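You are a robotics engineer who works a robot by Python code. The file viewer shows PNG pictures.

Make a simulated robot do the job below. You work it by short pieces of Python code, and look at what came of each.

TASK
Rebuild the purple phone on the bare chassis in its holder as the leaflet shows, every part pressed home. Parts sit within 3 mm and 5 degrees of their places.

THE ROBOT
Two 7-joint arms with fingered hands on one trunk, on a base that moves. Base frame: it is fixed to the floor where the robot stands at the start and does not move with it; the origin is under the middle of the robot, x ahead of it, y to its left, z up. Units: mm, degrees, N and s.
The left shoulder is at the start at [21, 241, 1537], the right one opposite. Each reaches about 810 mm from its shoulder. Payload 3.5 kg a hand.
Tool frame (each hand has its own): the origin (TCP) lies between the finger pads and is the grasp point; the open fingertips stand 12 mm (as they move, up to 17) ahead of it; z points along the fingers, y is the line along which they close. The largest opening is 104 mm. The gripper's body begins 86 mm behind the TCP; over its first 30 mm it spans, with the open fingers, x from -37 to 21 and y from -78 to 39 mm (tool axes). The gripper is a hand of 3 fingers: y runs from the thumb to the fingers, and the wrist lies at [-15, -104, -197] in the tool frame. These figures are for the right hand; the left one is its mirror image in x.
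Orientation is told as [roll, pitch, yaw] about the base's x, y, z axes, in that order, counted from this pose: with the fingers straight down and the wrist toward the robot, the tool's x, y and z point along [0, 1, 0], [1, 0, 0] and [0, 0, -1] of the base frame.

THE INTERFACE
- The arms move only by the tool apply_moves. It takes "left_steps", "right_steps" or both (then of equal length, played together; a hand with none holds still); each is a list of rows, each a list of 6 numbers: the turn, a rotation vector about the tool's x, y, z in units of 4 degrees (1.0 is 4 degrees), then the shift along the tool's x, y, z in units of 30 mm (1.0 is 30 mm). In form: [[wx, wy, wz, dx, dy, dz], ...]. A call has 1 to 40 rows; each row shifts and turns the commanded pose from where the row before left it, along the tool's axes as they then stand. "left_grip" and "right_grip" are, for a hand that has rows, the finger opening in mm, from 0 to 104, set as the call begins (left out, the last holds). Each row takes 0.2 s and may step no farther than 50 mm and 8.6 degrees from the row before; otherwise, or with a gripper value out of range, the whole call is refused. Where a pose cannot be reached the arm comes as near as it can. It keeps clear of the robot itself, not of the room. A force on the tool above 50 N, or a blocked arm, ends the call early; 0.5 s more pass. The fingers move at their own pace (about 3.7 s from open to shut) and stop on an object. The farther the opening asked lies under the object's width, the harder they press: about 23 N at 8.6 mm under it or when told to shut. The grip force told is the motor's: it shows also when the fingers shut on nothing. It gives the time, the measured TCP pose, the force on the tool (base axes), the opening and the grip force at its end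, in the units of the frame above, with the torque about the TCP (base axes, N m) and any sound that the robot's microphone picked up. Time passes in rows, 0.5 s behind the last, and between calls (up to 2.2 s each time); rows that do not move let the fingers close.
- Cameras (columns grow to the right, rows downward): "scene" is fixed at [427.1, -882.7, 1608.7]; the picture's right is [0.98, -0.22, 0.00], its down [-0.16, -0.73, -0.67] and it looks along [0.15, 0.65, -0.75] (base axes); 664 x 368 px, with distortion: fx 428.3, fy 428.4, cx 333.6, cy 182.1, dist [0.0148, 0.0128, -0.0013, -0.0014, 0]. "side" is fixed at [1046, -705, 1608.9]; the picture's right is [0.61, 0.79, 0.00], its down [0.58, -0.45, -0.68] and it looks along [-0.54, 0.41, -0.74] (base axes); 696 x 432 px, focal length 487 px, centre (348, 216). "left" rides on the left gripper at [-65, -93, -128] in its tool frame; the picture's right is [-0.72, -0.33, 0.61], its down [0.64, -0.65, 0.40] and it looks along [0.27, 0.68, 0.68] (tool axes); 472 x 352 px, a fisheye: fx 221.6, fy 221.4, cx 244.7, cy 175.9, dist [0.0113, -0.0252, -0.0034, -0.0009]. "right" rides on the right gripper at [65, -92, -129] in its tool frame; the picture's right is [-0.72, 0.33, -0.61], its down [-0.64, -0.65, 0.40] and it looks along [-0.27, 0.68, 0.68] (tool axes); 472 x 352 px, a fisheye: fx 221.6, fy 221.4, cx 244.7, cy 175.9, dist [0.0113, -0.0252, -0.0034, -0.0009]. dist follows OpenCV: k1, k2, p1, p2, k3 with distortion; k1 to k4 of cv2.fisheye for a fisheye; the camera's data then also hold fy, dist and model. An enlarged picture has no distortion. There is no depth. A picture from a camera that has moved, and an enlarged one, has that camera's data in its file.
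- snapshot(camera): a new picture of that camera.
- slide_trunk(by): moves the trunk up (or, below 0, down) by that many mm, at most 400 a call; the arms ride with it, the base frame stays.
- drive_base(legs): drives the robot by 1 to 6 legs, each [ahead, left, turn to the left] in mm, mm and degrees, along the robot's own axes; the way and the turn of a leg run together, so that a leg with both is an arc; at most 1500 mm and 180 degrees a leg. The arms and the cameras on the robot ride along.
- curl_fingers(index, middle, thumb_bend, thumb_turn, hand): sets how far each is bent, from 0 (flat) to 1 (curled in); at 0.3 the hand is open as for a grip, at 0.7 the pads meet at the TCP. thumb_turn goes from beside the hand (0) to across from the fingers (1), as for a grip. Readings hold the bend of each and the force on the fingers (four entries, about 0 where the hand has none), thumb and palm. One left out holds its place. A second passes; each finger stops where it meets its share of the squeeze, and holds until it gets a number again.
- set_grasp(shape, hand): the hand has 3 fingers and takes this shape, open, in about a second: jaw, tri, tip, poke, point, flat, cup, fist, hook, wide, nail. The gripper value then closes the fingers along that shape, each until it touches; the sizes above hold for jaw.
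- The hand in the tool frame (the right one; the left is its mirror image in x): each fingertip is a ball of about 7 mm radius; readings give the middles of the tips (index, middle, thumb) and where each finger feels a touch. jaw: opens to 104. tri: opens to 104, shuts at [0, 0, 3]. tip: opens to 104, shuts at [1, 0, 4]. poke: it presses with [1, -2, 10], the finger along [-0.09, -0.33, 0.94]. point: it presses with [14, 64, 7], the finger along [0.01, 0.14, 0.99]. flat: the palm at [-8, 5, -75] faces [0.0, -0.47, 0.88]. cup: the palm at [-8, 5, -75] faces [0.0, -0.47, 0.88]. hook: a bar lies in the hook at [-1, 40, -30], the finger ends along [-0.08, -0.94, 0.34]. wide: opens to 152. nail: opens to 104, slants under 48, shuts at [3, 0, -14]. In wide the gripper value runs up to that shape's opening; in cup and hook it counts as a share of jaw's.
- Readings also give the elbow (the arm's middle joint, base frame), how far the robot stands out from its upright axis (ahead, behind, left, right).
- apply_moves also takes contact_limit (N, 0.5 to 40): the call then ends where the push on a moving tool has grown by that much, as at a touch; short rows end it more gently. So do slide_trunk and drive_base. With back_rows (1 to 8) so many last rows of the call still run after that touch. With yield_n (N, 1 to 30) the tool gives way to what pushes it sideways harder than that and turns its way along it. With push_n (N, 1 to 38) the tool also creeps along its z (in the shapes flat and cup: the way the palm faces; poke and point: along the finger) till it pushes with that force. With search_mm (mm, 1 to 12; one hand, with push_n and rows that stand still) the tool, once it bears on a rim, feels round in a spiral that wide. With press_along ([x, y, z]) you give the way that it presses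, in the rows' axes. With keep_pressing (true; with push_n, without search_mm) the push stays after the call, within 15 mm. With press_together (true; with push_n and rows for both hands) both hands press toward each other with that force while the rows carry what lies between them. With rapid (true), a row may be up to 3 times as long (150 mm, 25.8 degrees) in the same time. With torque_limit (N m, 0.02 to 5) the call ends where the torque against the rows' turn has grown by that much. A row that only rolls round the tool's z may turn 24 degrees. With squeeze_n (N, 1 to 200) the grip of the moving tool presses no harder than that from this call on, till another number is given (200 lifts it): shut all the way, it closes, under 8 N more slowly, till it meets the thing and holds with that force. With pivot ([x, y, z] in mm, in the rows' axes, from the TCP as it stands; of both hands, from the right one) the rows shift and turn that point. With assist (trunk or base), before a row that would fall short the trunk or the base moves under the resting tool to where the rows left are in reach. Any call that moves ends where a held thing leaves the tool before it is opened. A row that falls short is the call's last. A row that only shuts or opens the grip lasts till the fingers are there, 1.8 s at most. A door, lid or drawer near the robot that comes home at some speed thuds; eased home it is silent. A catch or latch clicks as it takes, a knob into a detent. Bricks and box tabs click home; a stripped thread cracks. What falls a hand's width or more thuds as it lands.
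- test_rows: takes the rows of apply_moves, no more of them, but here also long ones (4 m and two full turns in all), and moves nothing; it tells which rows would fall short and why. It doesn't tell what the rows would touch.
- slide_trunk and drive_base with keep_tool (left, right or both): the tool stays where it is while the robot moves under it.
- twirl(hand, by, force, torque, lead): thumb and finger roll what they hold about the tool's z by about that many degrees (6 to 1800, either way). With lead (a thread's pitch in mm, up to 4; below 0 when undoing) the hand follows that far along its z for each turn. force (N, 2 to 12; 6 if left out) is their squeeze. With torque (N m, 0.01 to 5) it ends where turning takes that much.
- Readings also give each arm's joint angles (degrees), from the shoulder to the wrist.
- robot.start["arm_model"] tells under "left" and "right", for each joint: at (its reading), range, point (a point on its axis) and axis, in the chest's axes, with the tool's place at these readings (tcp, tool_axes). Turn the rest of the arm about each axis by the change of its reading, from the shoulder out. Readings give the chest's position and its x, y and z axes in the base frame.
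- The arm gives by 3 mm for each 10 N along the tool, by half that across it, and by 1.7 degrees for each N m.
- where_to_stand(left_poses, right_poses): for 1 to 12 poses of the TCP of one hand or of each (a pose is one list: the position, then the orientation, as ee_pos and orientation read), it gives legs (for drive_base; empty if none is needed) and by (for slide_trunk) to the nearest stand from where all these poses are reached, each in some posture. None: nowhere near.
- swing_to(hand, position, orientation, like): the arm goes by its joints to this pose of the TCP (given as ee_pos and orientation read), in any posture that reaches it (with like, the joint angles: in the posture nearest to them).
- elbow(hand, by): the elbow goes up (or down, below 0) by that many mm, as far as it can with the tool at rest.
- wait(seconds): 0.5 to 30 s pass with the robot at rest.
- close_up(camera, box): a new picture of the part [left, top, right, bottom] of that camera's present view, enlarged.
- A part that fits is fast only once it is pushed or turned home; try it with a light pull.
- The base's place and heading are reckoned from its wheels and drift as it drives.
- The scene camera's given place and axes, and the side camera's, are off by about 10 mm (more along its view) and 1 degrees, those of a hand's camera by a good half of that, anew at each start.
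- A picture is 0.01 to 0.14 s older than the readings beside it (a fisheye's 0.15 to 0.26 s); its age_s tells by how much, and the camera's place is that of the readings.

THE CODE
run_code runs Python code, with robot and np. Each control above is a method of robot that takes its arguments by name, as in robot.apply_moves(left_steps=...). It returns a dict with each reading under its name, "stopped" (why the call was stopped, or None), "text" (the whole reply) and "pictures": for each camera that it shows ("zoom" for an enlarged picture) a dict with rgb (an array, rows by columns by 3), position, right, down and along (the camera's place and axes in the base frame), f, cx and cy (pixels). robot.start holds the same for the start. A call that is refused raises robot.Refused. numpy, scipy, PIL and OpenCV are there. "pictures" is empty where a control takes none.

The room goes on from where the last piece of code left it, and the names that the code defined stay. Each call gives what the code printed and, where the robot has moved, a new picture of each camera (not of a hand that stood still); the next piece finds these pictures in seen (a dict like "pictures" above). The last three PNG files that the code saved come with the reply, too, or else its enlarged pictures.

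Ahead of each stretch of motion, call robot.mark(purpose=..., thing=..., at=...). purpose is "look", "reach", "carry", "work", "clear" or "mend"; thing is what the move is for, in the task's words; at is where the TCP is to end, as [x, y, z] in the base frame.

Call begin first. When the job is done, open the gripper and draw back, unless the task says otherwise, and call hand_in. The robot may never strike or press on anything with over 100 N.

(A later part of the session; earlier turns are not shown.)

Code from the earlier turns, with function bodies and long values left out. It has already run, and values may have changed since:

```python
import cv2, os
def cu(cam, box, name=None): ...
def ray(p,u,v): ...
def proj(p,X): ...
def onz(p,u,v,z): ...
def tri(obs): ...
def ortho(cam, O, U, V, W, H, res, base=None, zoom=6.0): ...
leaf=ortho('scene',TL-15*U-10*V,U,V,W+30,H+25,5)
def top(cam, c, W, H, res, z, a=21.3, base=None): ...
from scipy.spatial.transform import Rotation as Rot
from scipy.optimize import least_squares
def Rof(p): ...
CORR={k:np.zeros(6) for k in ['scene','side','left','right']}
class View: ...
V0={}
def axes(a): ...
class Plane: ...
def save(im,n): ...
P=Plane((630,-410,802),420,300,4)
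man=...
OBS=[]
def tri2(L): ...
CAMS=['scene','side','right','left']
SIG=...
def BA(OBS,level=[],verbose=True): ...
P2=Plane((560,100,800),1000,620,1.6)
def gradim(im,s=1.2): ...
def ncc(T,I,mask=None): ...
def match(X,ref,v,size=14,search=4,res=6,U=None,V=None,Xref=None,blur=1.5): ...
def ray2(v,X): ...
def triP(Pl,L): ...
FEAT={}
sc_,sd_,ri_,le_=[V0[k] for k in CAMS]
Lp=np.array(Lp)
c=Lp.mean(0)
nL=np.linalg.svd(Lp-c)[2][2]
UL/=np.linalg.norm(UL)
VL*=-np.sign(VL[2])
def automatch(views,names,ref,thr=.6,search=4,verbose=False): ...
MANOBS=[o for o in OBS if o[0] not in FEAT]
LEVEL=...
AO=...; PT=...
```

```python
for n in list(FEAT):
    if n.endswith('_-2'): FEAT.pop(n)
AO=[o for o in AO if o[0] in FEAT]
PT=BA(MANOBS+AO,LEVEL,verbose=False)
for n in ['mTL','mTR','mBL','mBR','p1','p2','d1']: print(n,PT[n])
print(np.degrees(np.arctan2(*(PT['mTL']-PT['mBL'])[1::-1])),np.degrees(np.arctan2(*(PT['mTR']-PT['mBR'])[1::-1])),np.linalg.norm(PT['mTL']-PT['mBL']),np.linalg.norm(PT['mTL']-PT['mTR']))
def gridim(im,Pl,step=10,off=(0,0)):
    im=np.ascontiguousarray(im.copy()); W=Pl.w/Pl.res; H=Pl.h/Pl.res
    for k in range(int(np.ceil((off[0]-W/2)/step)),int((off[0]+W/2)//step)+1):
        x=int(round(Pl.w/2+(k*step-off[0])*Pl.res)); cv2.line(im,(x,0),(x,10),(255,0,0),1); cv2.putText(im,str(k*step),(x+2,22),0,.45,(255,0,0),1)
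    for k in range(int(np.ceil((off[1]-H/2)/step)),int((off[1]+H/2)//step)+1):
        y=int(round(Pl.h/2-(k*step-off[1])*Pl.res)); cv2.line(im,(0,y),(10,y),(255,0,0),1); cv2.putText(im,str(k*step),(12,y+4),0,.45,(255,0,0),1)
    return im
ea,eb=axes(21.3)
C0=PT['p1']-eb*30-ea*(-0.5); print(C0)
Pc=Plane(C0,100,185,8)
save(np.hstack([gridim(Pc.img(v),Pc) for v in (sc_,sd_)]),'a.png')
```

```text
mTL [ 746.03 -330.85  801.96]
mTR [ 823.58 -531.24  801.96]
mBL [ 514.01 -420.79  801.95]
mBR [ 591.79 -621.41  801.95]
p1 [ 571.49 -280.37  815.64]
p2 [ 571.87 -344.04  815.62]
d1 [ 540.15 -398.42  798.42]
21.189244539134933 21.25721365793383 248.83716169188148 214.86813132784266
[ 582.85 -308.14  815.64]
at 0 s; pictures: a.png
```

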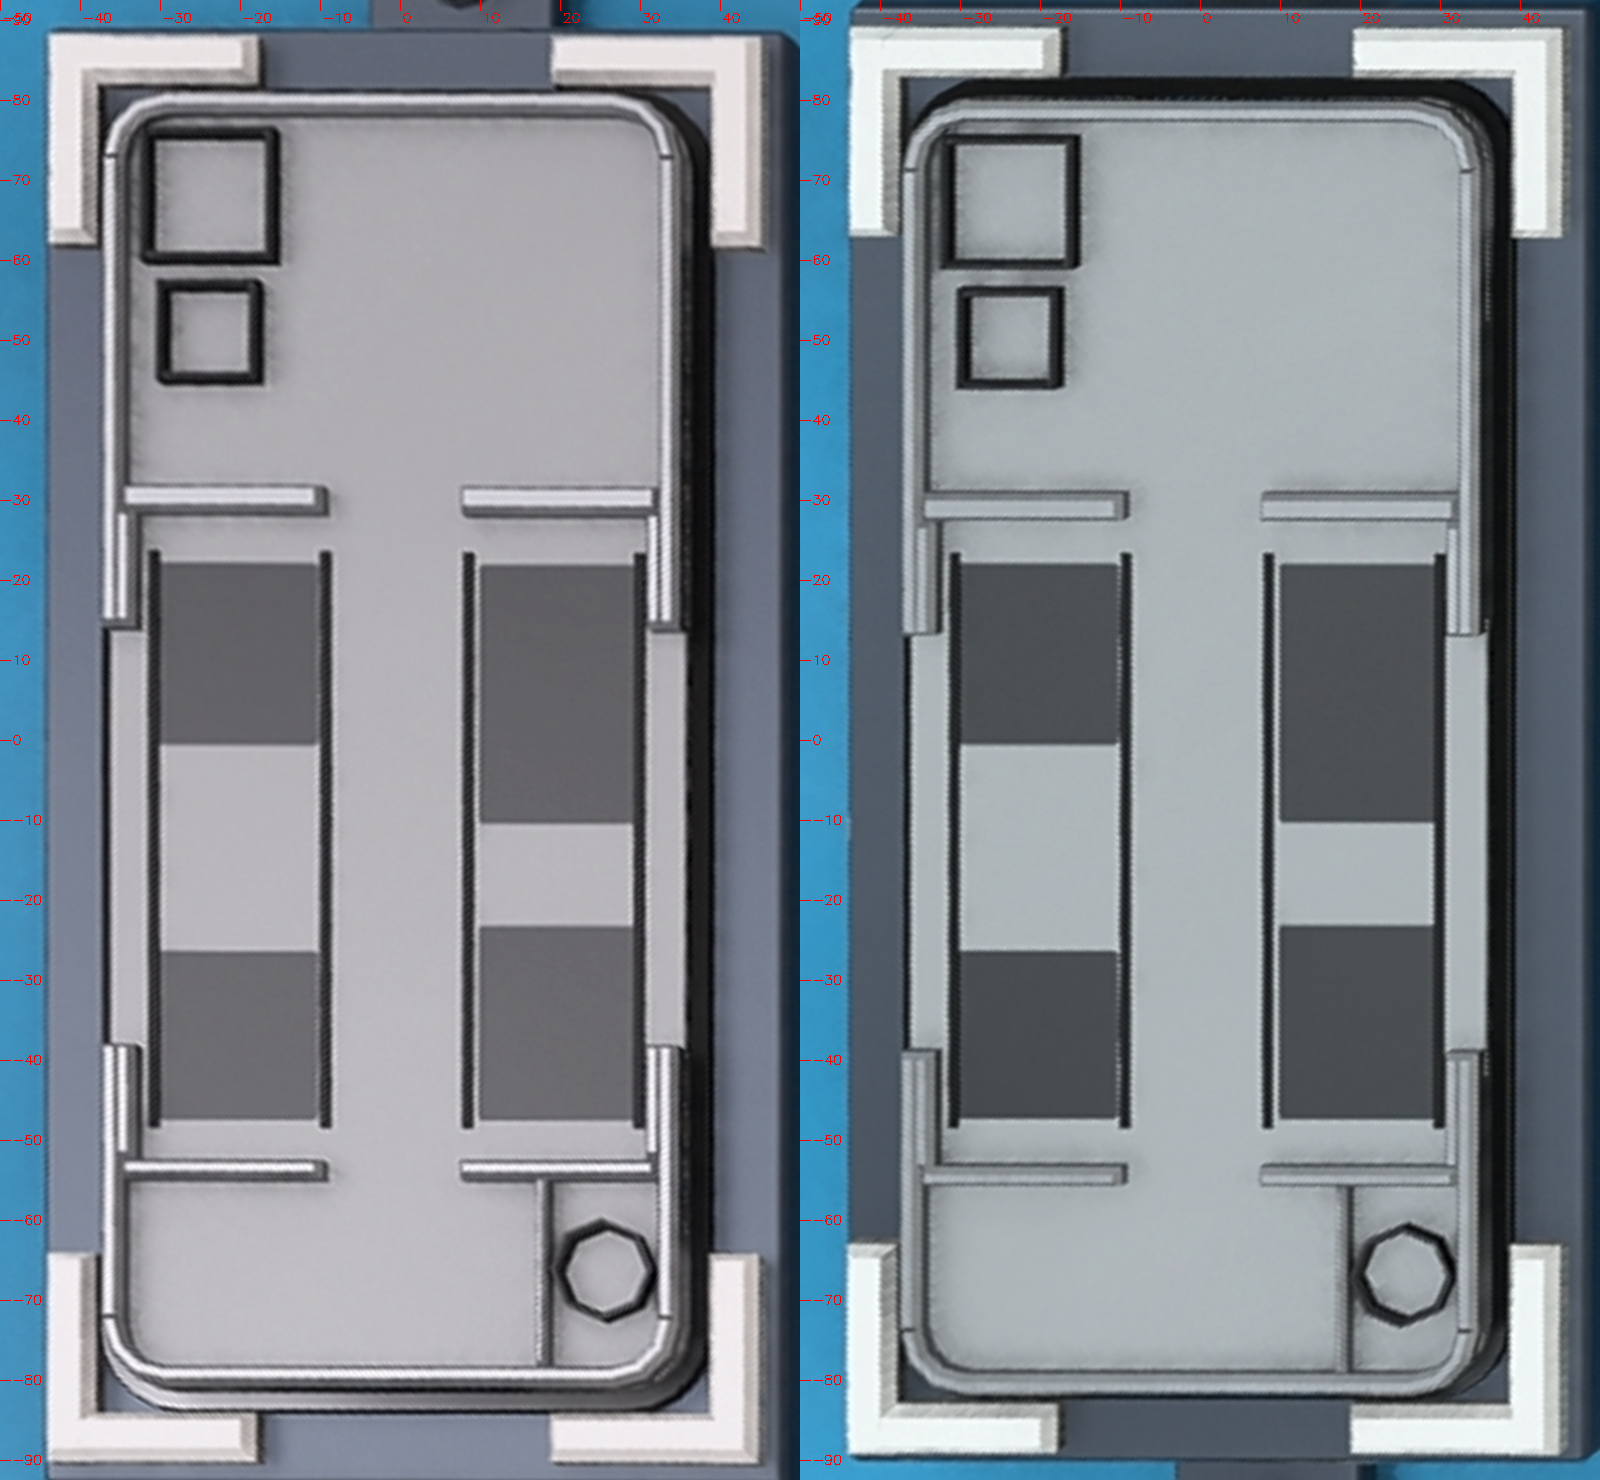

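```python
AM=robot.start['arm_model']
RT0=np.array([[0,1,0],[1,0,0],[0,0,-1.]]).T
def Rrpy(o): return Rot.from_euler('xyz',o,degrees=True).as_matrix()@RT0
def rpy(R): return Rot.from_matrix(R@RT0.T).as_euler('xyz',degrees=True)
def FK(h,q):
    m=AM[h]; R=np.eye(3); t=np.zeros(3); pts=[]
    for i in range(7):
        p=np.array(m['point'][i]); a=np.array(m['axis'][i]); a=a/np.linalg.norm(a)
        pts.append(R@p+t)
        Ri=Rot.from_rotvec(a*np.radians(q[i]-m['at'][i])).as_matrix()
        t=t+R@(p-Ri@p); R=R@Ri
    return R@np.array(m['tcp'])+t, R@np.array(m['tool_axes']).T, np.array(pts)
def IK(h,p,R,stand,q0=None):
    x,y,hd,zc=stand; Rc=Rot.from_euler('z',hd,degrees=True).as_matrix(); oc=np.array([x,y,zc])+Rc@np.array([4.5,0,0])
    pc=Rc.T@(np.array(p)-oc); Rr=Rc.T@R
    rg=np.array(AM[h]['range']); q0=np.array(AM[h]['at']) if q0 is None else np.array(q0)
    def f(q):
        a,B,_=FK(h,q); return np.r_[a-pc,np.degrees(Rot.from_matrix(B@Rr.T).as_rotvec())*3,(q-q0)*.01,((q-rg.mean(1))/(rg[:,1]-rg[:,0])*2)**3*1.0]
    s=least_squares(f,np.clip(q0,rg[:,0]+1,rg[:,1]-1),bounds=(rg[:,0],rg[:,1]))
    return s.x,np.linalg.norm(f(s.x)[:6]),FK(h,s.x)[2]@Rc.T+oc
def T(a,b,z): return ea*a+eb*b+np.array([0,0,z])
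def ab(X): X=np.asarray(X,float); return np.stack([X@ea,X@eb,X[...,2]],-1)
print(ab(C0),{n:ab(PT[n]) for n in ['ear','mot','cb','cs','bl','mBL','mTR','lens1','mfL','nut1']})
st=np.r_[T(15,-370,0)[:2],21.3,1290]
for n,p,yaw in [('main',T(530,-625,800),15),('ear',T(540,-748,800),21),('ear',T(540,-748,800),111),('sub',T(405,-605,795),21),('top',T(500,-476,810),21),('top',T(500,-476,810),111),('bot',T(365,-500,810),21),('bot',T(365,-500,810),111),('bat',T(385,-730,812),111),('batp',T(420,-500,820),111),('batp',T(420,-500,820),-69)]:
    q,e,pts=IK('right',p,Rrpy([0,0,yaw]),st); print(n,yaw,q.round(0),round(e,2),ab(pts[3]).round(0))
for n,p,yaw in [('park',T(480,-290,870),-9),('cover',T(431,-275,812),-69),('coverp',T(431,-500,825),-69),('coverp',T(451,-500,825),111)]:
    q,e,pts=IK('left',p,Rrpy([0,0,yaw]),st); print(n,yaw,q.round(0),round(e,2),ab(pts[3]).round(0))
Pm=Plane(T(530,-625,810.5),90,70,10)
save(np.hstack([gridim(Pm.img(v),Pm) for v in (sc_,sd_)]),'a.png')
save(leaf[200:1130,1150:2250],'b.png')
```

```text
[ 431.11 -498.81  815.64] {'ear': array([ 535.18, -746.68,  812.21]), 'mot': array([ 472.37, -708.46,  812.78]), 'cb': array([ 468.3 , -612.35,  814.29]), 'cs': array([ 472.46, -661.49,  814.17]), 'bl': array([ 407.49, -748.25,  813.74]), 'mBL': array([ 326.05, -578.77,  801.95]), 'mTR': array([ 574.35, -794.12,  801.96]), 'lens1': array([ 499.53, -257.72,  811.86]), 'mfL': array([677.02, 301.15, 806.28]), 'nut1': array([ 505.12, -405.15,  813.7 ])}
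main 15 [ 17.  15. -17.  79.   5. -57.  23.] 0.0 [ 151. -682. 1017.]
ear 21 [ 21.  28. -12.  67.  30. -48.  -1.] 0.0 [ 161. -745. 1047.]
ear 111 [  54.   23.  -12.   11.   59.  -75. -122.] 35.68 [ 282. -723. 1148.]
sub 21 [ -7.  19. -15. 106.   3. -59.  23.] 0.0 [  34. -703. 1002.]
top 21 [ 16.   5. -30.  84.  -7. -64.  33.] 0.01 [ 148. -622. 1007.]
top 111 [ 39.   8. -28.  48.  61. -74. -83.] 0.02 [ 249. -639. 1073.]
bot 21 [-10.  10. -27. 112. -14. -67.  31.] 0.01 [  15. -648.  990.]
bot 111 [ 15.  28. -34.  93.  64. -72. -64.] 0.01 [ 134. -736. 1031.]
bat 111 [ 16.  41. -15.  70.  81. -84. -97.] 0.01 [ 129. -803. 1074.]
batp 111 [ 24.  23. -33.  80.  65. -75. -68.] 0.01 [ 177. -712. 1040.]
batp -69 [  19.  -14.  -25.   71.  -38. -110.  111.] 0.01 [ 159. -528. 1024.]
park -9 [ 30.  24. -51.  96.  26. -62.  21.] 0.01 [ 199.  -27. 1054.]
cover -69 [ 27.  17. -36.  75.  63. -73. -69.] 0.01 [ 193.  -56. 1040.]
coverp -69 [ 41. -11. -52.  47.  56. -59. -56.] 0.02 [ 244. -212. 1082.]
coverp 111 [ 56. -23. -90.  40.  43. -91. 156.] 68.91 [ 259. -274. 1139.]
at 0 s; pictures: a.png, b.png
```

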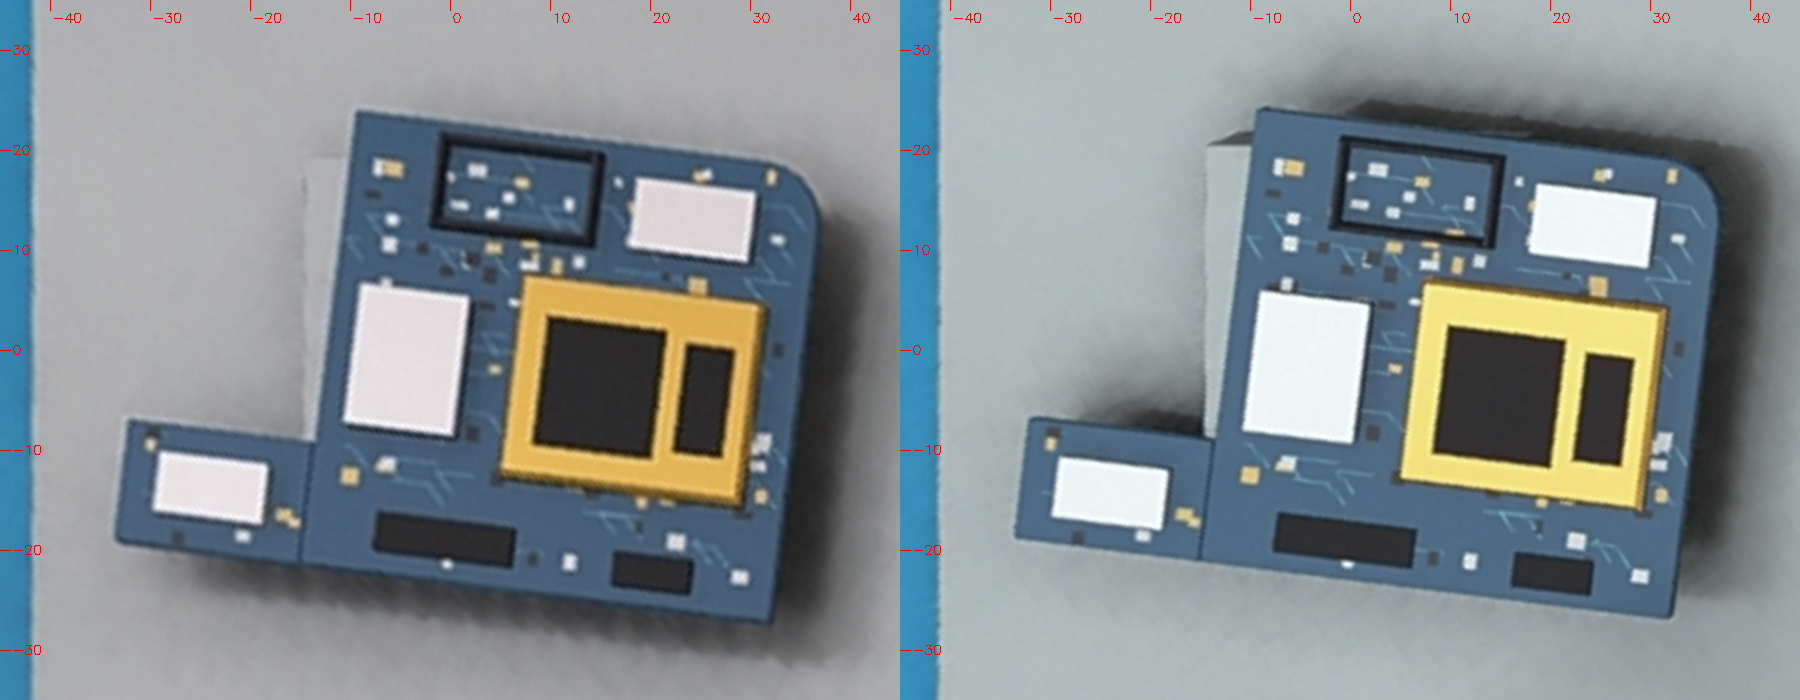

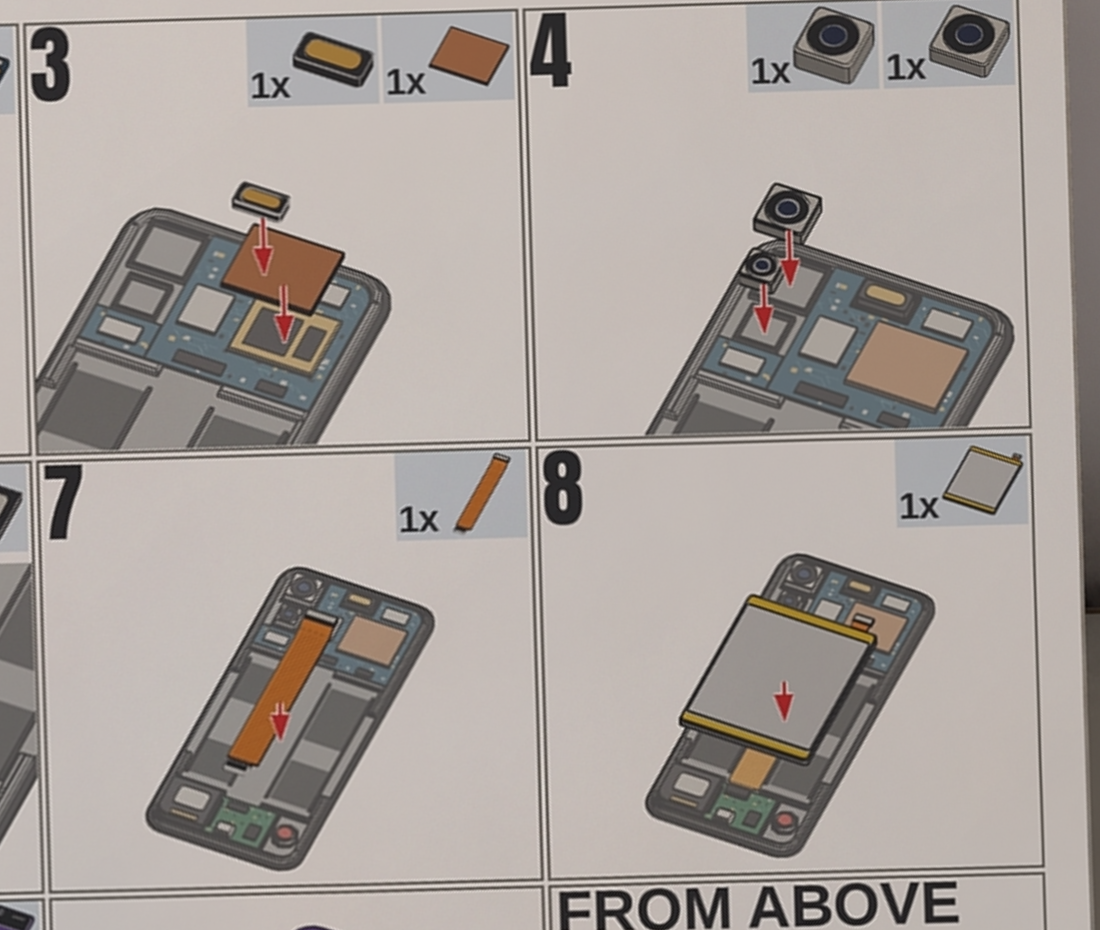

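```python
LAST=dict(robot.start); LOG=[]
def upd(r):
    for k,v in r.items():
        if k!='pictures': LAST[k]=v
    LOG.append({k:v for k,v in r.items() if k!='pictures'}); return r
def show(r,h='right'):
    print('t',r.get('time_s'),'stop',r['stopped'])
    for k in ['ee_pos','orientation','force','ft_torque','finger_gap','grip_force','bend','finger forces','fingertips']:
        if f'{h}_{k}' in r: print(' ',k,np.array(r[f'{h}_{k}']).round(2).tolist())
    for k in r:
        if k not in robot.start: print(' *',k,r[k])
tgt=T(15,-370,0)[:2]-np.array([-3.4,-0.2]); th=np.radians(21.3)
v=Rot.from_euler('z',-th/2).as_matrix()[:2,:2]@tgt/(2*np.sin(th/2)/th)
print(v)
robot.mark(purpose='reach',thing='main board',at=T(530,-628,830).round(0).tolist())
r=upd(robot.drive_base(legs=[[float(v[0]),float(v[1]),21.3]]))
print(r['text'])
```

```text
[  87.   -363.38]
time_s: 3.4
left_ee_pos: [430.4, -284.1, 1057.9]
left_orientation: [0.0, 0.0, 20.5]
left_force: [0.5, 0.0, -0.2]
left_ft_torque: [0.03, 0.01, 0.03]
left_finger_gap: 103.2
left_grip_force: 0.0
left_shape: jaw
left_bend: [0.3, 0.3, 0.3, 0.97]
left_finger forces: [0.0, 0.0, 0.0, 0.0, 0.1, 0.0]
left_fingertips: [[-6.1, 57.8, 3.2], [11.0, 58.4, 4.1], [0.2, -58.7, 2.0]]
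left_joint angles: [7.0, 3.7, -66.9, 100.3, -26.2, -84.8, 66.7]
left_elbow: [134.6, -105.4, 1238.9]
right_ee_pos: [587.4, -656.4, 1081.6]
right_orientation: [-0.1, 0.1, 20.7]
right_force: [-0.3, 0.3, -0.3]
right_ft_torque: [0.02, 0.03, 0.01]
right_finger_gap: 103.7
right_grip_force: 0.0
right_shape: jaw
right_bend: [0.3, 0.3, 0.3, 0.97]
right_finger forces: [0.1, 0.0, 0.1, 0.0, 0.1, 0.1]
right_fingertips: [[5.5, 57.5, 3.2], [-11.0, 58.6, 3.9], [0.1, -58.7, 1.9]]
right_joint angles: [-37.2, 49.4, 12.6, 110.5, 40.6, -38.9, 12.0]
right_elbow: [250.1, -815.0, 1369.1]
trunk travel left (down, up): [-631.0, 123.0]
robot x, y, heading: [150.0, -343.8, 20.7]
stands out: [373.0, 240.0, 305.0, 543.0]
chest position: [155.4, -344.9, 1536.4]
chest axes: [[0.9364, 0.351, -0.0033], [-0.351, 0.9364, 0.0006], [0.0033, 0.0006, 1.0]]
at 3 s; pictures: scene, right, left, side
```

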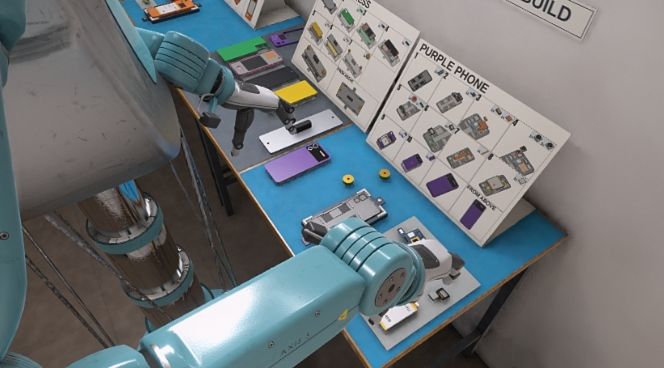

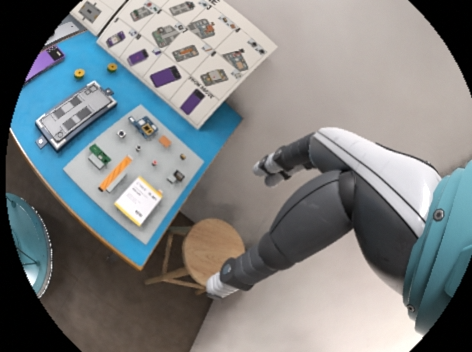

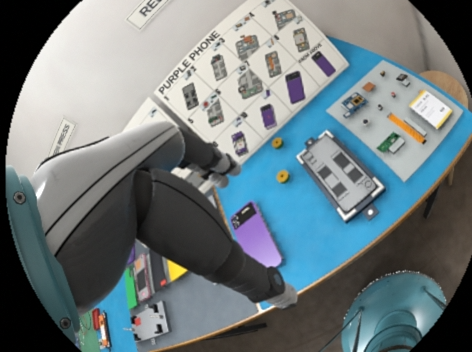

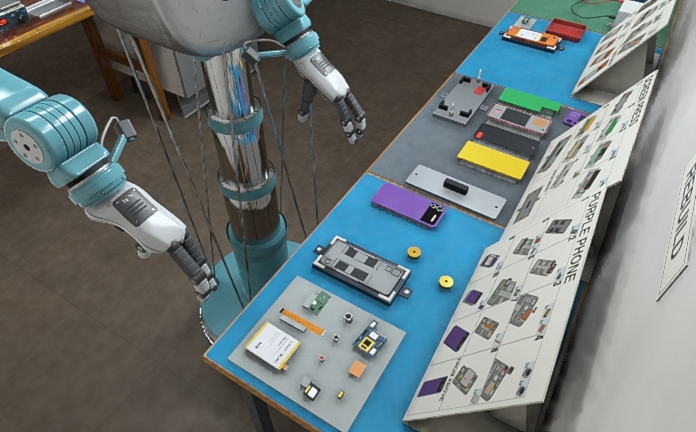

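```python
def addfeat(n,X,size,search=3,U=None,V=None):
    X=np.array(X,float)
    for it in range(2):
        Y,s=match(X,sc_,sd_,size=size,search=search,U=U,V=V,res=8); X=tri2([ray2(sc_,X),ray2(sd_,Y)])
    FEAT[n]=(X,U,V,size); return X,s
for n in FEAT:
    if n in PT: FEAT[n]=(PT[n],)+FEAT[n][1:]
for n in ['mTL','mBL','mBR','d1','d2']: FEAT[n]=(PT[n],None,None,10)
for n,X,s in [('pL',C0+T(-13,20,0),34),('pR',C0+T(-16,-20,0),28),('ring',C0+T(-66.6,-25.8,.5),13),('pk1',C0+T(67.7,23.5,.5),19),('pk2',C0+T(50.5,23.5,.5),16),('mb1',Pm.pt(400,360),18),('mb2',Pm.pt(210,490),13),('mb3',Pm.pt(690,220),15)]:
    X,s=addfeat(n,X,s); print(n,ab(X),s)
def visible(v,X,lim=58):
    c=v.dirc(X); q=proj(v.base,v.nominal(X)); h,w=v.base['rgb'].shape[:2]
    return c[2]>np.cos(np.radians(lim)) and 5<q[0]<w-5 and 5<q[1]<h-5
def covered(v,X,m=30):
    C=v.dirc(X)
    for z in v.tiles:
        c=C@z['Rrel']; x=z['f']*c[0]/c[2]+z['cx']; y=z['f']*c[1]/c[2]+z['cy']; hh,ww=z['rgb'].shape[:2]
        if m<x<ww-m and m<y<hh-m and z['f']>150: return True
    return False
def pnp(v,names,search=10,thr=.55,verbose=True):
    names=[n for n in names if visible(v,FEAT[n][0])]
    for n in names:
        if not covered(v,FEAT[n][0]): v.add(FEAT[n][0][None])
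    for it,se in enumerate([search,2]):
        M=[]
        for n in names:
            X,U,V,s=FEAT[n]; Y,scv=match(X,sc_,v,size=s,search=se,U=U,V=V,blur=2)
            if scv>thr: M.append((n,X,v.dirc(Y),scv))
        XX=np.array([m[1] for m in M]); D=np.array([m[2] for m in M]); R1,o1=v.pose()
        def f(x):
            c=(XX-o1-x[3:])@(R1@Rot.from_rotvec(x[:3]/500).as_matrix()); c/=np.linalg.norm(c,axis=1,keepdims=True); return np.r_[(c-D).ravel()/.0003,x/30]
        s=least_squares(f,np.zeros(6),loss='soft_l1',f_scale=3); s=least_squares(f,s.x,loss='cauchy',f_scale=1.5)
        v.fix=(R1@Rot.from_rotvec(s.x[:3]/500).as_matrix(),o1+s.x[3:])
    e=np.linalg.norm(v.dirc(XX)-D,axis=1)*np.linalg.norm(XX-v.fix[1],axis=1)
    v.M=[m for m,ee in zip(M,e) if ee<.6]
    if verbose: print(v.cam,len(M),'/',len(names),{m[0]:round(float(ee),2) for m,ee in zip(M,e)},'\n  corr',np.degrees(Rot.from_matrix(v.R0.T@v.fix[0]).as_rotvec()),v.R0.T@(v.fix[1]-v.o0))
    return v
HV=[]
for cam in ['right','left']:
    v=View(cam); v.read=dict(LAST); pnp(v,list(FEAT),search=12); HV.append(v)
P3=Plane(T(450,-690,806),230,260,5)
HV[0].add(P3.grid()[::50,::50]); save(P3.img(HV[0]),'a.png')
```

```text
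pL [ 418.13 -478.78  815.59] 0.9652163
pR [ 415.18 -518.69  815.5 ] 0.962439
ring [ 364.62 -524.4   815.87] 0.84121144
pk1 [ 498.67 -475.51  816.36] 0.87137777
pk2 [ 481.47 -475.54  816.37] 0.9053102
mb1 [ 528.44 -620.47  811.49] 0.91519684
mb2 [ 515.6  -601.36  811.21] 0.7821483
mb3 [ 542.56 -649.36  811.23] 0.7878331
Traceback (most recent call last):
  File "code15", line 41, in <module>
    v=View(cam); v.read=dict(LAST); pnp(v,list(FEAT),search=12); HV.append(v)
                                    ~~~^^^^^^^^^^^^^^^^^^^^^^^^
  File "code15", line 33, in pnp
    s=least_squares(f,np.zeros(6),loss='soft_l1',f_scale=3); s=least_squares(f,s.x,loss='cauchy',f_scale=1.5)
  File "code15", line 32, in f
    c=(XX-o1-x[3:])@(R1@Rot.from_rotvec(x[:3]/500).as_matrix()); c/=np.linalg.norm(c,axis=1,keepdims=True); return np.r_[(c-D).ravel()/.0003,x/30]
       ~~^~~
ValueError: operands could not be broadcast together with shapes (0,) (3,)
at 3 s; pictures: 234_zoom.png, 235_zoom.png, 236_zoom.png
```

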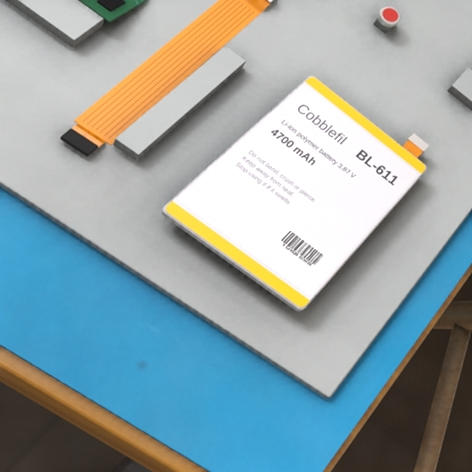

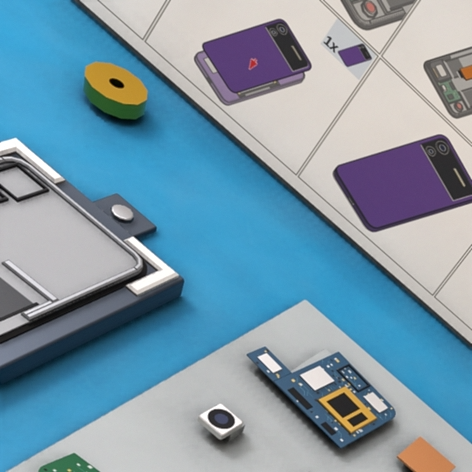

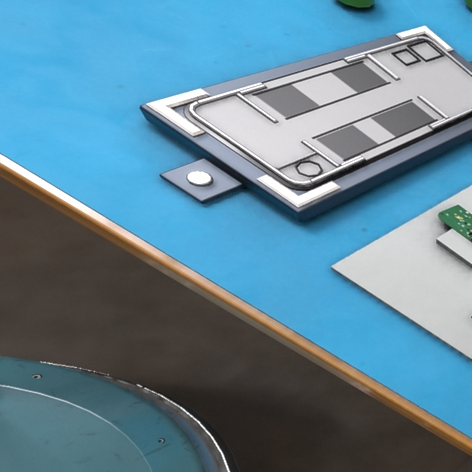

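```python
v.fix=None
Pq=Plane(T(450,-600,812),420,300,2)
save(np.hstack([Pq.img(sc_),Pq.img(v)]),'a.png')
for n in FEAT:
    X,U,V,s=FEAT[n]
    if visible(v,X):
        Y,scv=match(X,sc_,v,size=s,search=30,U=U,V=V,blur=2); print(n,ab(Y-X),round(float(scv),2))
```

```text
nut2 [ -0.64 -18.1    0.  ] 0.92
nut1 [ -0.22 -17.06   0.  ] 0.87
mot [ -3.49 -16.56   0.  ] 0.96
L-1_0 [  0.69 -18.96   0.09] 0.85
L0_-1 [  0.47 -19.    -0.35] 0.93
L0_0 [  0.37 -18.54  -0.5 ] 0.91
L1_-1 [  0.3  -18.89  -0.66] 0.92
L1_0 [  0.07 -18.42  -1.07] 0.93
L2_-1 [  0.08 -19.17  -1.11] 0.94
L2_0 [ -0.22 -18.76  -1.66] 0.95
Lfa [ -0.33 -19.16  -1.89] 0.96
bl [ -3.99 -15.93   0.  ] 0.97
mah [ -3.62 -15.71   0.  ] 0.97
bar [ -4.1  -15.51   0.  ] 0.94
mTL [ -1.99 -17.92   0.  ] 0.96
mBL [ -2.2 -14.9   0. ] 0.96
mBR [ -4.62 -15.14   0.  ] 0.91
d1 [ -2.09 -15.44   0.  ] 0.88
d2 [ -4.09 -14.83   0.  ] 0.9
pL [ -1.06 -16.08   0.  ] 0.94
pR [ -1.46 -16.01   0.  ] 0.96
ring [ -1.53 -15.4    0.  ] 0.97
pk1 [ -1.08 -17.03   0.  ] 0.96
pk2 [ -1.04 -16.83   0.  ] 0.97
mb1 [ -2.51 -17.26   0.  ] 0.96
mb2 [ -2.36 -17.09   0.  ] 0.95
mb3 [ -2.84 -17.42   0.  ] 0.91
at 3 s; pictures: a.png
```

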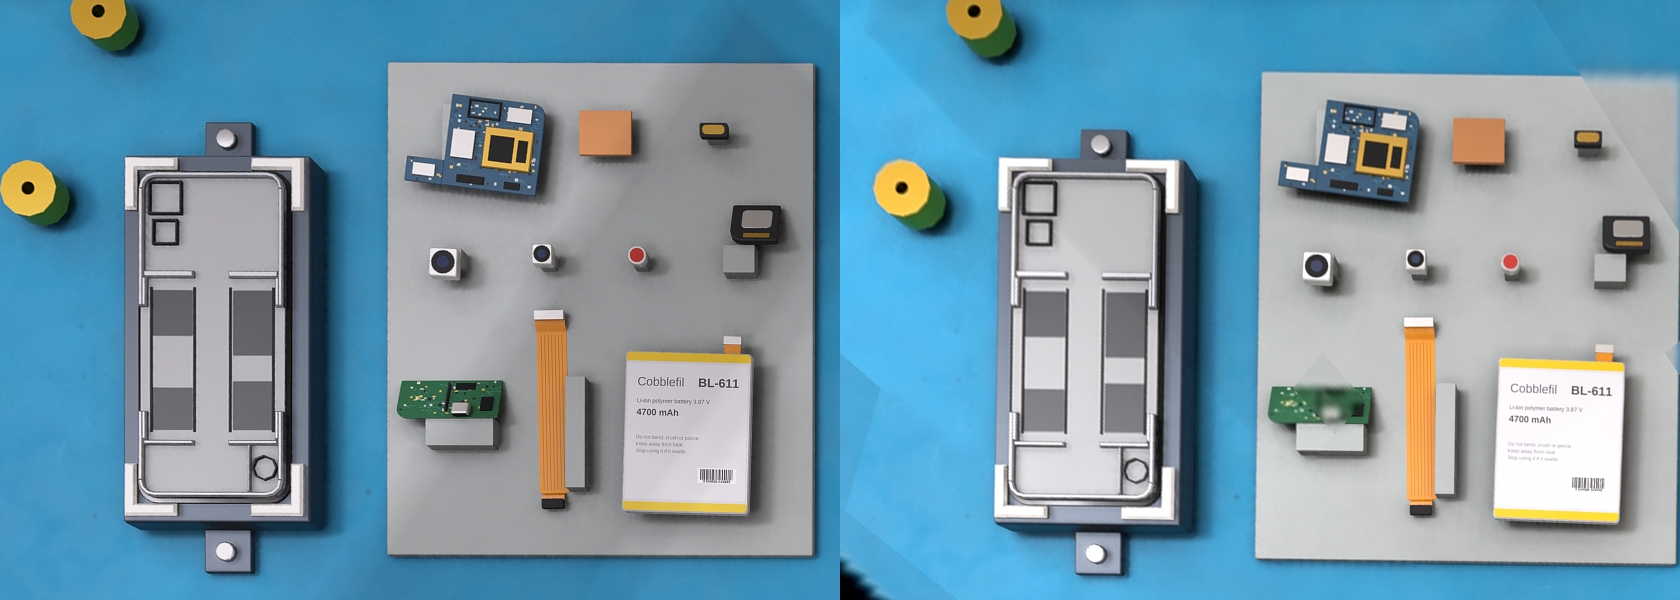

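```python
HV=[]
pnp(v,list(FEAT),search=25); HV.append(v)
v=View('left'); v.read=dict(LAST); pnp(v,list(FEAT),search=25); HV.append(v)
GC=T(450,-560,820)
G=np.zeros(7) # rotvec(rad), shift, scale-1 : world = GC+shift+(1+s)R(x-GC)
def r2w(p,R=None,g=None):
    g=G if g is None else g; Rg=Rot.from_rotvec(g[:3]).as_matrix()
    pw=GC+g[3:6]+(1+g[6])*((np.asarray(p,float)-GC)@Rg.T)
    return pw if R is None else (pw,Rg@R)
def w2r(p,R=None):
    Rg=Rot.from_rotvec(G[:3]).as_matrix(); pr=GC+((np.asarray(p,float)-GC-G[3:6])@Rg)/(1+G[6])
    return pr if R is None else (pr,Rg.T@R)
def kinpose(v,g=None,c=None):
    c=CORR[v.cam] if c is None else c
    o,R=r2w(v.o0+v.R0@c[3:],v.R0@Rot.from_rotvec(c[:3]).as_matrix(),g); return R,o
for k in CAMS: V0[k].fix=V0[k].pose()
def fitG(HV,verbose=True):
    global G
    def f(x):
        g=x[:7]*np.r_[[.01]*3,1,1,1,.01]; C={'right':x[7:13]*SIG['right'],'left':x[13:19]*SIG['left']}
        out=[x[7:19],[g[0]/.0005,g[1]/.0005,g[6]/.006]]
        for v in HV:
            R,o=kinpose(v,g,C[v.cam]); Rf,of=v.fix
            pc=np.array([0,0,250.])
            out+=[((o+R@pc)-(of+Rf@pc))/.25,np.degrees(Rot.from_matrix(R@Rf.T).as_rotvec())/.06]
        return np.concatenate(out)
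    s=least_squares(f,np.r_[G/np.r_[[.01]*3,1,1,1,.01],CORR['right']/SIG['right'],CORR['left']/SIG['left']],loss='soft_l1',f_scale=2)
    G=s.x[:7]*np.r_[[.01]*3,1,1,1,.01]; CORR['right']=s.x[7:13]*SIG['right']; CORR['left']=s.x[13:19]*SIG['left']
    if verbose:
        print('G',np.degrees(G[:3]),G[3:6],round(G[6]*100,3),'%')
        for c in('right','left'): print(c,np.degrees(CORR[c][:3]),CORR[c][3:])
        print(f(s.x)[15:].reshape(-1,6)*np.r_[[.25]*3,[.06]*3])
fitG(HV)
def tcp(h='right',r=None):
    r=r or LAST; return r2w(r[h+'_ee_pos'],Rrpy(r[h+'_orientation']))
RTAB=Rot.from_euler('z',21.3,degrees=True).as_matrix()
def Rt(yaw=0,pitch=0,roll=0): return RTAB@Rrpy([roll,pitch,yaw])
def ori(R): return rpy(RTAB.T@R)
from scipy.spatial.transform import Slerp
def path(h,wps,step=30,dang=6,ease=True,blend=0,start=None,n=None):
    # wps: list of (p,R) in the world; returns list of robot-frame poses
    p0,R0=start or tcp(h)
    P_=[p0]+[np.asarray(w[0],float) for w in wps]; R_=[R0]
    for w in wps: R_.append(R_[-1] if w[1] is None else w[1])
    L=[max(np.linalg.norm(P_[i+1]-P_[i])/step,np.degrees(Rot.from_matrix(R_[i].T@R_[i+1]).magnitude())/dang,1e-4) for i in range(len(wps))]
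    S=np.r_[0,np.cumsum(L)]
    N=n or max(1,int(np.ceil(S[-1]*(1.5 if ease else 1)-1e-6)))
    t=np.arange(1,N+1)/N
    if ease: t=3*t*t-2*t**3
    s=np.clip(t*S[-1],0,S[-1]); sl=Slerp(S,Rot.from_matrix(np.array(R_))); P_=np.array(P_)
    def at(s): return np.stack([np.interp(s,S,P_[:,k]) for k in range(3)],-1)
    pts=at(s)
    if blend:
        for i,si in enumerate(s):
            w=min(blend/step,si,S[-1]-si); pts[i]=at(np.linspace(si-w,si+w,11)).mean(0)
    return [(p0,R0)]+list(zip(pts,sl(s).as_matrix()))
def rows(poses):
    q=[w2r(*x) for x in poses]; out=[]
    for (p,R),(p2,R2) in zip(q[:-1],q[1:]):
        out.append(np.r_[np.degrees(Rot.from_matrix(R.T@R2).as_rotvec())/4,R.T@(p2-p)/30].tolist())
    return out
def brief(h='right',r=None):
    r=r or LAST; p,R=tcp(h,r)
    extra={k:r[k] for k in r if k not in robot.start and k!='taken'}
    print(h,'t',r['time_s'],'ab',ab(p),'ori',ori(R),'F',ab(np.array(r[h+'_force'])),'gap',r[h+'_finger_gap'],'gf',r[h+'_grip_force'],'ff',list(np.array(r[h+'_finger forces']).tolist()),'\n   tips',np.array(r[h+'_fingertips']).tolist(),'stop',r['stopped'],extra)
def go(h,wps,grip=None,step=30,dang=6,ease=True,blend=0,still=0,n=None,**kw):
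    rw=(rows(path(h,wps,step,dang,ease,blend,n=n)) if wps else [])+[[0.]*6]*still
    a={h+'_steps':rw}
    if grip is not None: a[h+'_grip']=float(grip)
    r=upd(robot.apply_moves(**a,**kw)); brief(h,r); return r
def mark(purpose,thing,p): robot.mark(purpose=purpose,thing=thing,at=[round(float(x),1) for x in w2r(p)])
brief('right');brief('left')
save(np.zeros((8,8,3),np.uint8),'a.png')
```

```text
right 27 / 27 {'nut2': 0.08, 'nut1': 0.07, 'mot': 0.18, 'L-1_0': 0.15, 'L0_-1': 0.02, 'L0_0': 0.01, 'L1_-1': 0.1, 'L1_0': 0.07, 'L2_-1': 0.17, 'L2_0': 0.2, 'Lfa': 0.26, 'bl': 0.13, 'mah': 0.13, 'bar': 0.04, 'mTL': 0.11, 'mBL': 0.07, 'mBR': 0.04, 'd1': 0.09, 'd2': 0.09, 'pL': 0.06, 'pR': 0.02, 'ring': 0.03, 'pk1': 0.11, 'pk2': 0.08, 'mb1': 0.09, 'mb2': 0.1, 'mb3': 0.11} 
  corr [ 0.62 -0.06 -0.67] [-12.62 -10.17  -5.79]
left 33 / 38 {'lens1': 0.1, 'lens2': 0.05, 'flash': 0.03, 'red': 0.11, 'or': 0.06, 'dot2': 0.08, 'nut2': 0.12, 'pk': 0.07, 'nut1': 0.1, 'mot': 0.27, 'L-1_-1': 0.06, 'L-1_0': 0.06, 'L0_-1': 0.05, 'L0_0': 0.09, 'L1_-1': 0.1, 'L1_0': 0.2, 'L2_-1': 0.12, 'L2_0': 0.06, 'Lfa': 0.1, 'bl': 0.07, 'mah': 0.06, 'mTL': 0.49, 'mBL': 0.29, 'd1': 0.08, 'd2': 0.19, 'pL': 0.09, 'pR': 0.18, 'ring': 0.11, 'pk1': 0.15, 'pk2': 0.06, 'mb1': 0.07, 'mb2': 0.07, 'mb3': 0.05} 
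  corr [-0.42  0.15 -0.52] [-9.46  4.49  9.23]
G [-0.   -0.    0.63] [-3.89 16.13 -1.18] -0.121 %
right [ 0.23  0.18 -0.24] [-2.89  1.17 -6.19]
left [-0.04  0.39 -0.09] [-0.04 -3.96  3.37]
[[ 0.01 -0.    0.    0.    0.01 -0.  ]
 [-0.01  0.   -0.    0.01 -0.01 -0.  ]]
right t 3.4 ab [ 314.15 -809.69 1080.11] ori [-0.1   0.1   0.03] F [-0.17  0.39 -0.3 ] gap 103.7 gf 0.0 ff [0.1, 0.0, 0.1, 0.0, 0.1, 0.1] 
   tips [[5.5, 57.5, 3.2], [-11.0, 58.6, 3.9], [0.1, -58.7, 1.9]] stop None {}
left t 3.4 ab [ 298.71 -406.43 1056.43] ori [-0.    0.   -0.17] F [ 0.47 -0.18 -0.2 ] gap 103.2 gf 0.0 ff [0.0, 0.0, 0.0, 0.0, 0.1, 0.0] 
   tips [[-6.1, 57.8, 3.2], [11.0, 58.4, 4.1], [0.2, -58.7, 2.0]] stop None {}
at 3 s; pictures: a.png
```

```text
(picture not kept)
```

```python
def go2(wl,wr,gl=None,gr=None,step=35,dang=6,blend=0,**kw):
    n=max(len(path('left',wl,step,dang)),len(path('right',wr,step,dang)))-1
    a=dict(left_steps=rows(path('left',wl,step,dang,n=n,blend=blend)),right_steps=rows(path('right',wr,step,dang,n=n,blend=blend)))
    if gl is not None: a['left_grip']=gl
    if gr is not None: a['right_grip']=gr
    r=upd(robot.apply_moves(**a,**kw)); brief('left',r); brief('right',r); return r
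def look(cam,search=4,names=None,verbose=False):
    v=View(cam); v.read=dict(LAST); v.fix=kinpose(v); pnp(v,names or list(FEAT),search=search,verbose=verbose)
    R,o=kinpose(v); pc=np.array([0,0,170.]); print(cam,'pnp n',len(v.M),'seen-kin',ab(v.fix[1]+v.fix[0]@pc-o-R@pc),ab(np.degrees(Rot.from_matrix(v.fix[0]@R.T).as_rotvec())))
    return v
mark('reach','main board',T(529,-627,815))
r=upd(robot.set_grasp(shape='nail',hand='right')); brief()
r=go2([(T(480,-290,880+230),Rt(-30))],[(T(529,-627,845+230),Rt(-7))],gr=55)
for c in('right','left'): HV.append(look(c))
r=upd(robot.slide_trunk(by=-230)); brief(); brief('left')
for c in('right','left'): HV.append(look(c))
fitG(HV)
save(np.zeros((8,8,3),np.uint8),'a.png')
print(LAST['chest position'],LAST['right_joint angles'],LAST['left_joint angles'])
```

```text
right t 4.3 ab [ 314.16 -809.38 1080.41] ori [-0.2   0.1   0.03] F [-0.74 -0.25  0.6 ] gap 103.1 gf 0.1 ff [0.0, 0.1, 0.0, 0.0, 0.0, 0.1] 
   tips [[1.3, 58.1, 3.3], [-9.5, -4.0, -41.4], [0.1, -58.7, 1.9]] stop None {}
left t 7.3 ab [ 481.98 -287.37 1110.56] ori [ -0.1   -0.1  -30.07] F [ 0.17 -0.39  0.2 ] gap 103.2 gf 0.1 ff [0.0, 0.1, 0.0, 0.0, 0.1, 0.0] 
   tips [[-6.1, 57.8, 3.2], [11.0, 58.4, 4.1], [0.2, -58.7, 2.0]] stop None {"left joints allow a turn about the tool's z of": [100.0, -100.0], "right joints allow a turn about the tool's z of": [100.0, -90.0]}
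right t 7.3 ab [ 528.31 -625.75 1075.21] ori [ 0.1  -0.   -7.17] F [-0.07 -0.72  0.1 ] gap 55.0 gf 0.0 ff [0.0, 0.1, 0.0, 0.2, 0.0, 0.1] 
   tips [[0.3, 33.9, -9.1], [-9.2, -2.1, -47.2], [0.1, -35.3, -9.3]] stop None {"left joints allow a turn about the tool's z of": [100.0, -100.0], "right joints allow a turn about the tool's z of": [100.0, -90.0]}
right pnp n 20 seen-kin [-2.11 -4.3  -1.05] [ 0.01 -0.05 -0.02]
left pnp n 29 seen-kin [ 1.44 -1.67 -0.45] [-0.05 -0.18  0.26]
right t 10.7 ab [ 529.07 -627.44  845.79] ori [ 0.1  -0.1  -7.17] F [0.42 0.26 0.2 ] gap 55.0 gf 0.0 ff [0.1, 0.0, 0.1, 0.0, 0.1, 0.1] 
   tips [[0.3, 33.9, -9.1], [-9.2, -2.1, -47.2], [0.1, -35.3, -9.3]] stop None {"left joints allow a turn about the tool's z of": [100.0, -100.0], "right joints allow a turn about the tool's z of": [100.0, -90.0]}
left t 10.7 ab [ 481.02 -290.22  881.23] ori [ -0.1   -0.1  -30.07] F [ 0.85  0.53 -0.1 ] gap 103.2 gf 0.1 ff [0.1, 0.0, 0.0, 0.0, 0.0, 0.1] 
   tips [[-6.1, 57.8, 3.2], [11.0, 58.4, 4.1], [0.2, -58.7, 2.0]] stop None {"left joints allow a turn about the tool's z of": [100.0, -100.0], "right joints allow a turn about the tool's z of": [100.0, -90.0]}
right pnp n 11 seen-kin [ 1.62 -1.57  0.36] [-0.05 -0.08  0.01]
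left pnp n 21 seen-kin [ 2.68 -1.66 -1.32] [-0.04 -0.04 -0.1 ]
G [-0.01 -0.03  0.34] [-3.26 11.99 -0.19] -0.292 %
right [ 0.41  0.07 -0.42] [-4.52 -1.03 -5.42]
left [-0.19  0.23 -0.29] [-1.67 -1.88  4.81]
[[-0.04 -0.16 -0.23  0.01 -0.03 -0.01]
 [ 0.03  0.04 -0.39  0.03 -0.07  0.02]
 [ 1.72  3.39  0.83 -0.03 -0.    0.01]
 [ 0.41  0.03 -0.17 -0.01  0.11 -0.24]
 [-0.71 -0.52 -0.24  0.03  0.05 -0.01]
 [-0.58 -0.05  1.24  0.02 -0.03  0.12]]
[174.0, -337.7, 1307.3] [15.4, 14.3, -11.1, 90.8, 4.5, -64.6, 19.8] [26.4, 21.0, -43.8, 99.8, 21.0, -65.8, 16.6]
at 11 s; pictures: scene, right, left, side, a.png
```

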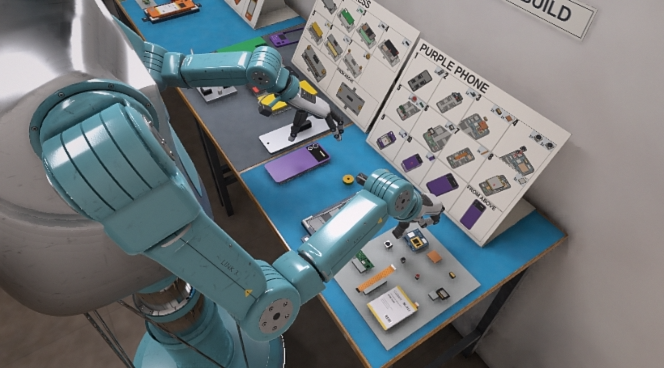

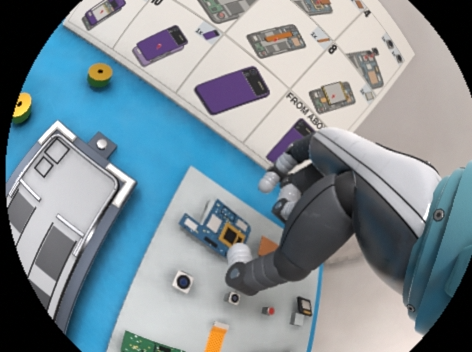

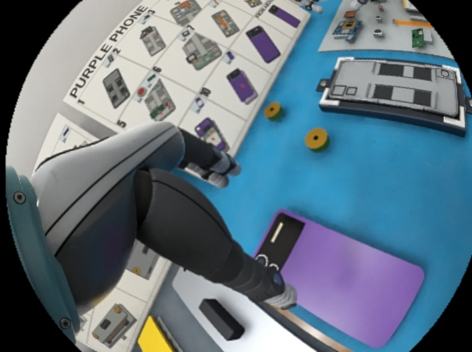

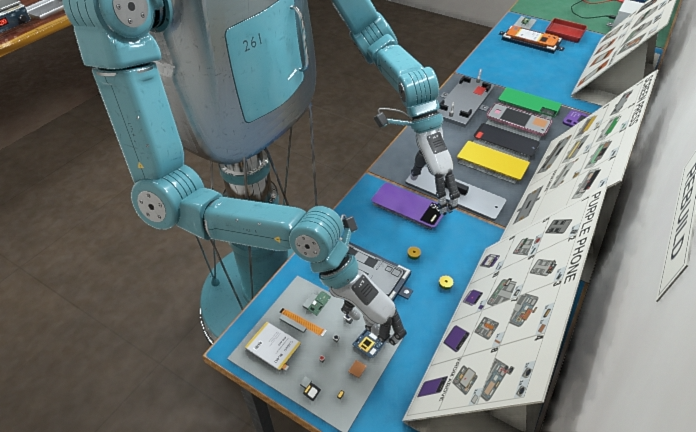

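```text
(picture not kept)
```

```python
vr=look('right',verbose=True); vl=look('left',verbose=True)
print(vr.o0-HV[-2].o0,vr.fix[1]-HV[-2].fix[1],vl.o0-HV[-1].o0,vl.fix[1]-HV[-1].fix[1], vr.r)
def facing(v,c,W,H,res):
    d=np.asarray(c)-v.pose()[1]; d/=np.linalg.norm(d); U=np.cross(d,[0,0,1.]); U/=np.linalg.norm(U); V=np.cross(d,U)
    return Plane(c,W,H,res,U=U,V=V)
def ensure(v,Pl):
    g=Pl.grid(); pts=g[np.ix_(np.linspace(0,Pl.h-1,7).astype(int),np.linspace(0,Pl.w-1,7).astype(int))].reshape(-1,3)
    m=[x for x in pts if not covered(v,x,4) and visible(v,x,63)]
    if m: v.add(np.array(m))
    for x in m:
        if not covered(v,x,4): v.add(x[None])
def rend(v,Pl): ensure(v,Pl); return Pl.img(v)
vs=View('scene'); vd=View('side')
p,R=tcp()
ims=[rend(v,facing(v,p+[0,0,0],110,80,7)) for v in (vs,vd,vr,vl)]
save(np.vstack([np.hstack(ims[:2]),np.hstack(ims[2:])]),'a.png')
```

```text
right 11 / 12 {'nut2': 0.02, 'mot': 0.1, 'L1_0': 0.09, 'L2_-1': 0.12, 'L2_0': 0.02, 'mTL': 0.19, 'pk1': 0.04, 'pk2': 0.04, 'mb1': 0.13, 'mb2': 0.19, 'mb3': 0.17} 
  corr [ 0.65 -0.01 -0.69] [-13.89  -9.25  -8.27]
right pnp n 11 seen-kin [0.81 0.23 0.26] [-0.04 -0.01  0.02]
left 21 / 22 {'hole1': 0.15, 'lens1': 0.09, 'lens2': 0.05, 'flash': 0.16, 'nut2': 0.02, 'nut1': 0.07, 'mot': 0.09, 'L-1_-1': 0.12, 'L0_-1': 0.03, 'L0_0': 0.19, 'L1_-1': 0.14, 'L1_0': 0.22, 'L2_0': 0.16, 'mTL': 0.23, 'pL': 0.16, 'pR': 0.25, 'pk1': 0.21, 'pk2': 0.17, 'mb1': 0.11, 'mb2': 0.17, 'mb3': 0.15} 
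  corr [-0.31  0.14 -0.46] [-6.    8.98  5.34]
left pnp n 21 seen-kin [ 0.56 -0.02 -1.26] [-0.    0.02 -0.12]
[0. 0. 0.] [ 0.04 -0.03  0.11] [0. 0. 0.] [-0.07 -0.05 -0.07] {'stopped': None, 'text': 'taken', 'taken': ''}
at 11 s; pictures: a.png
```

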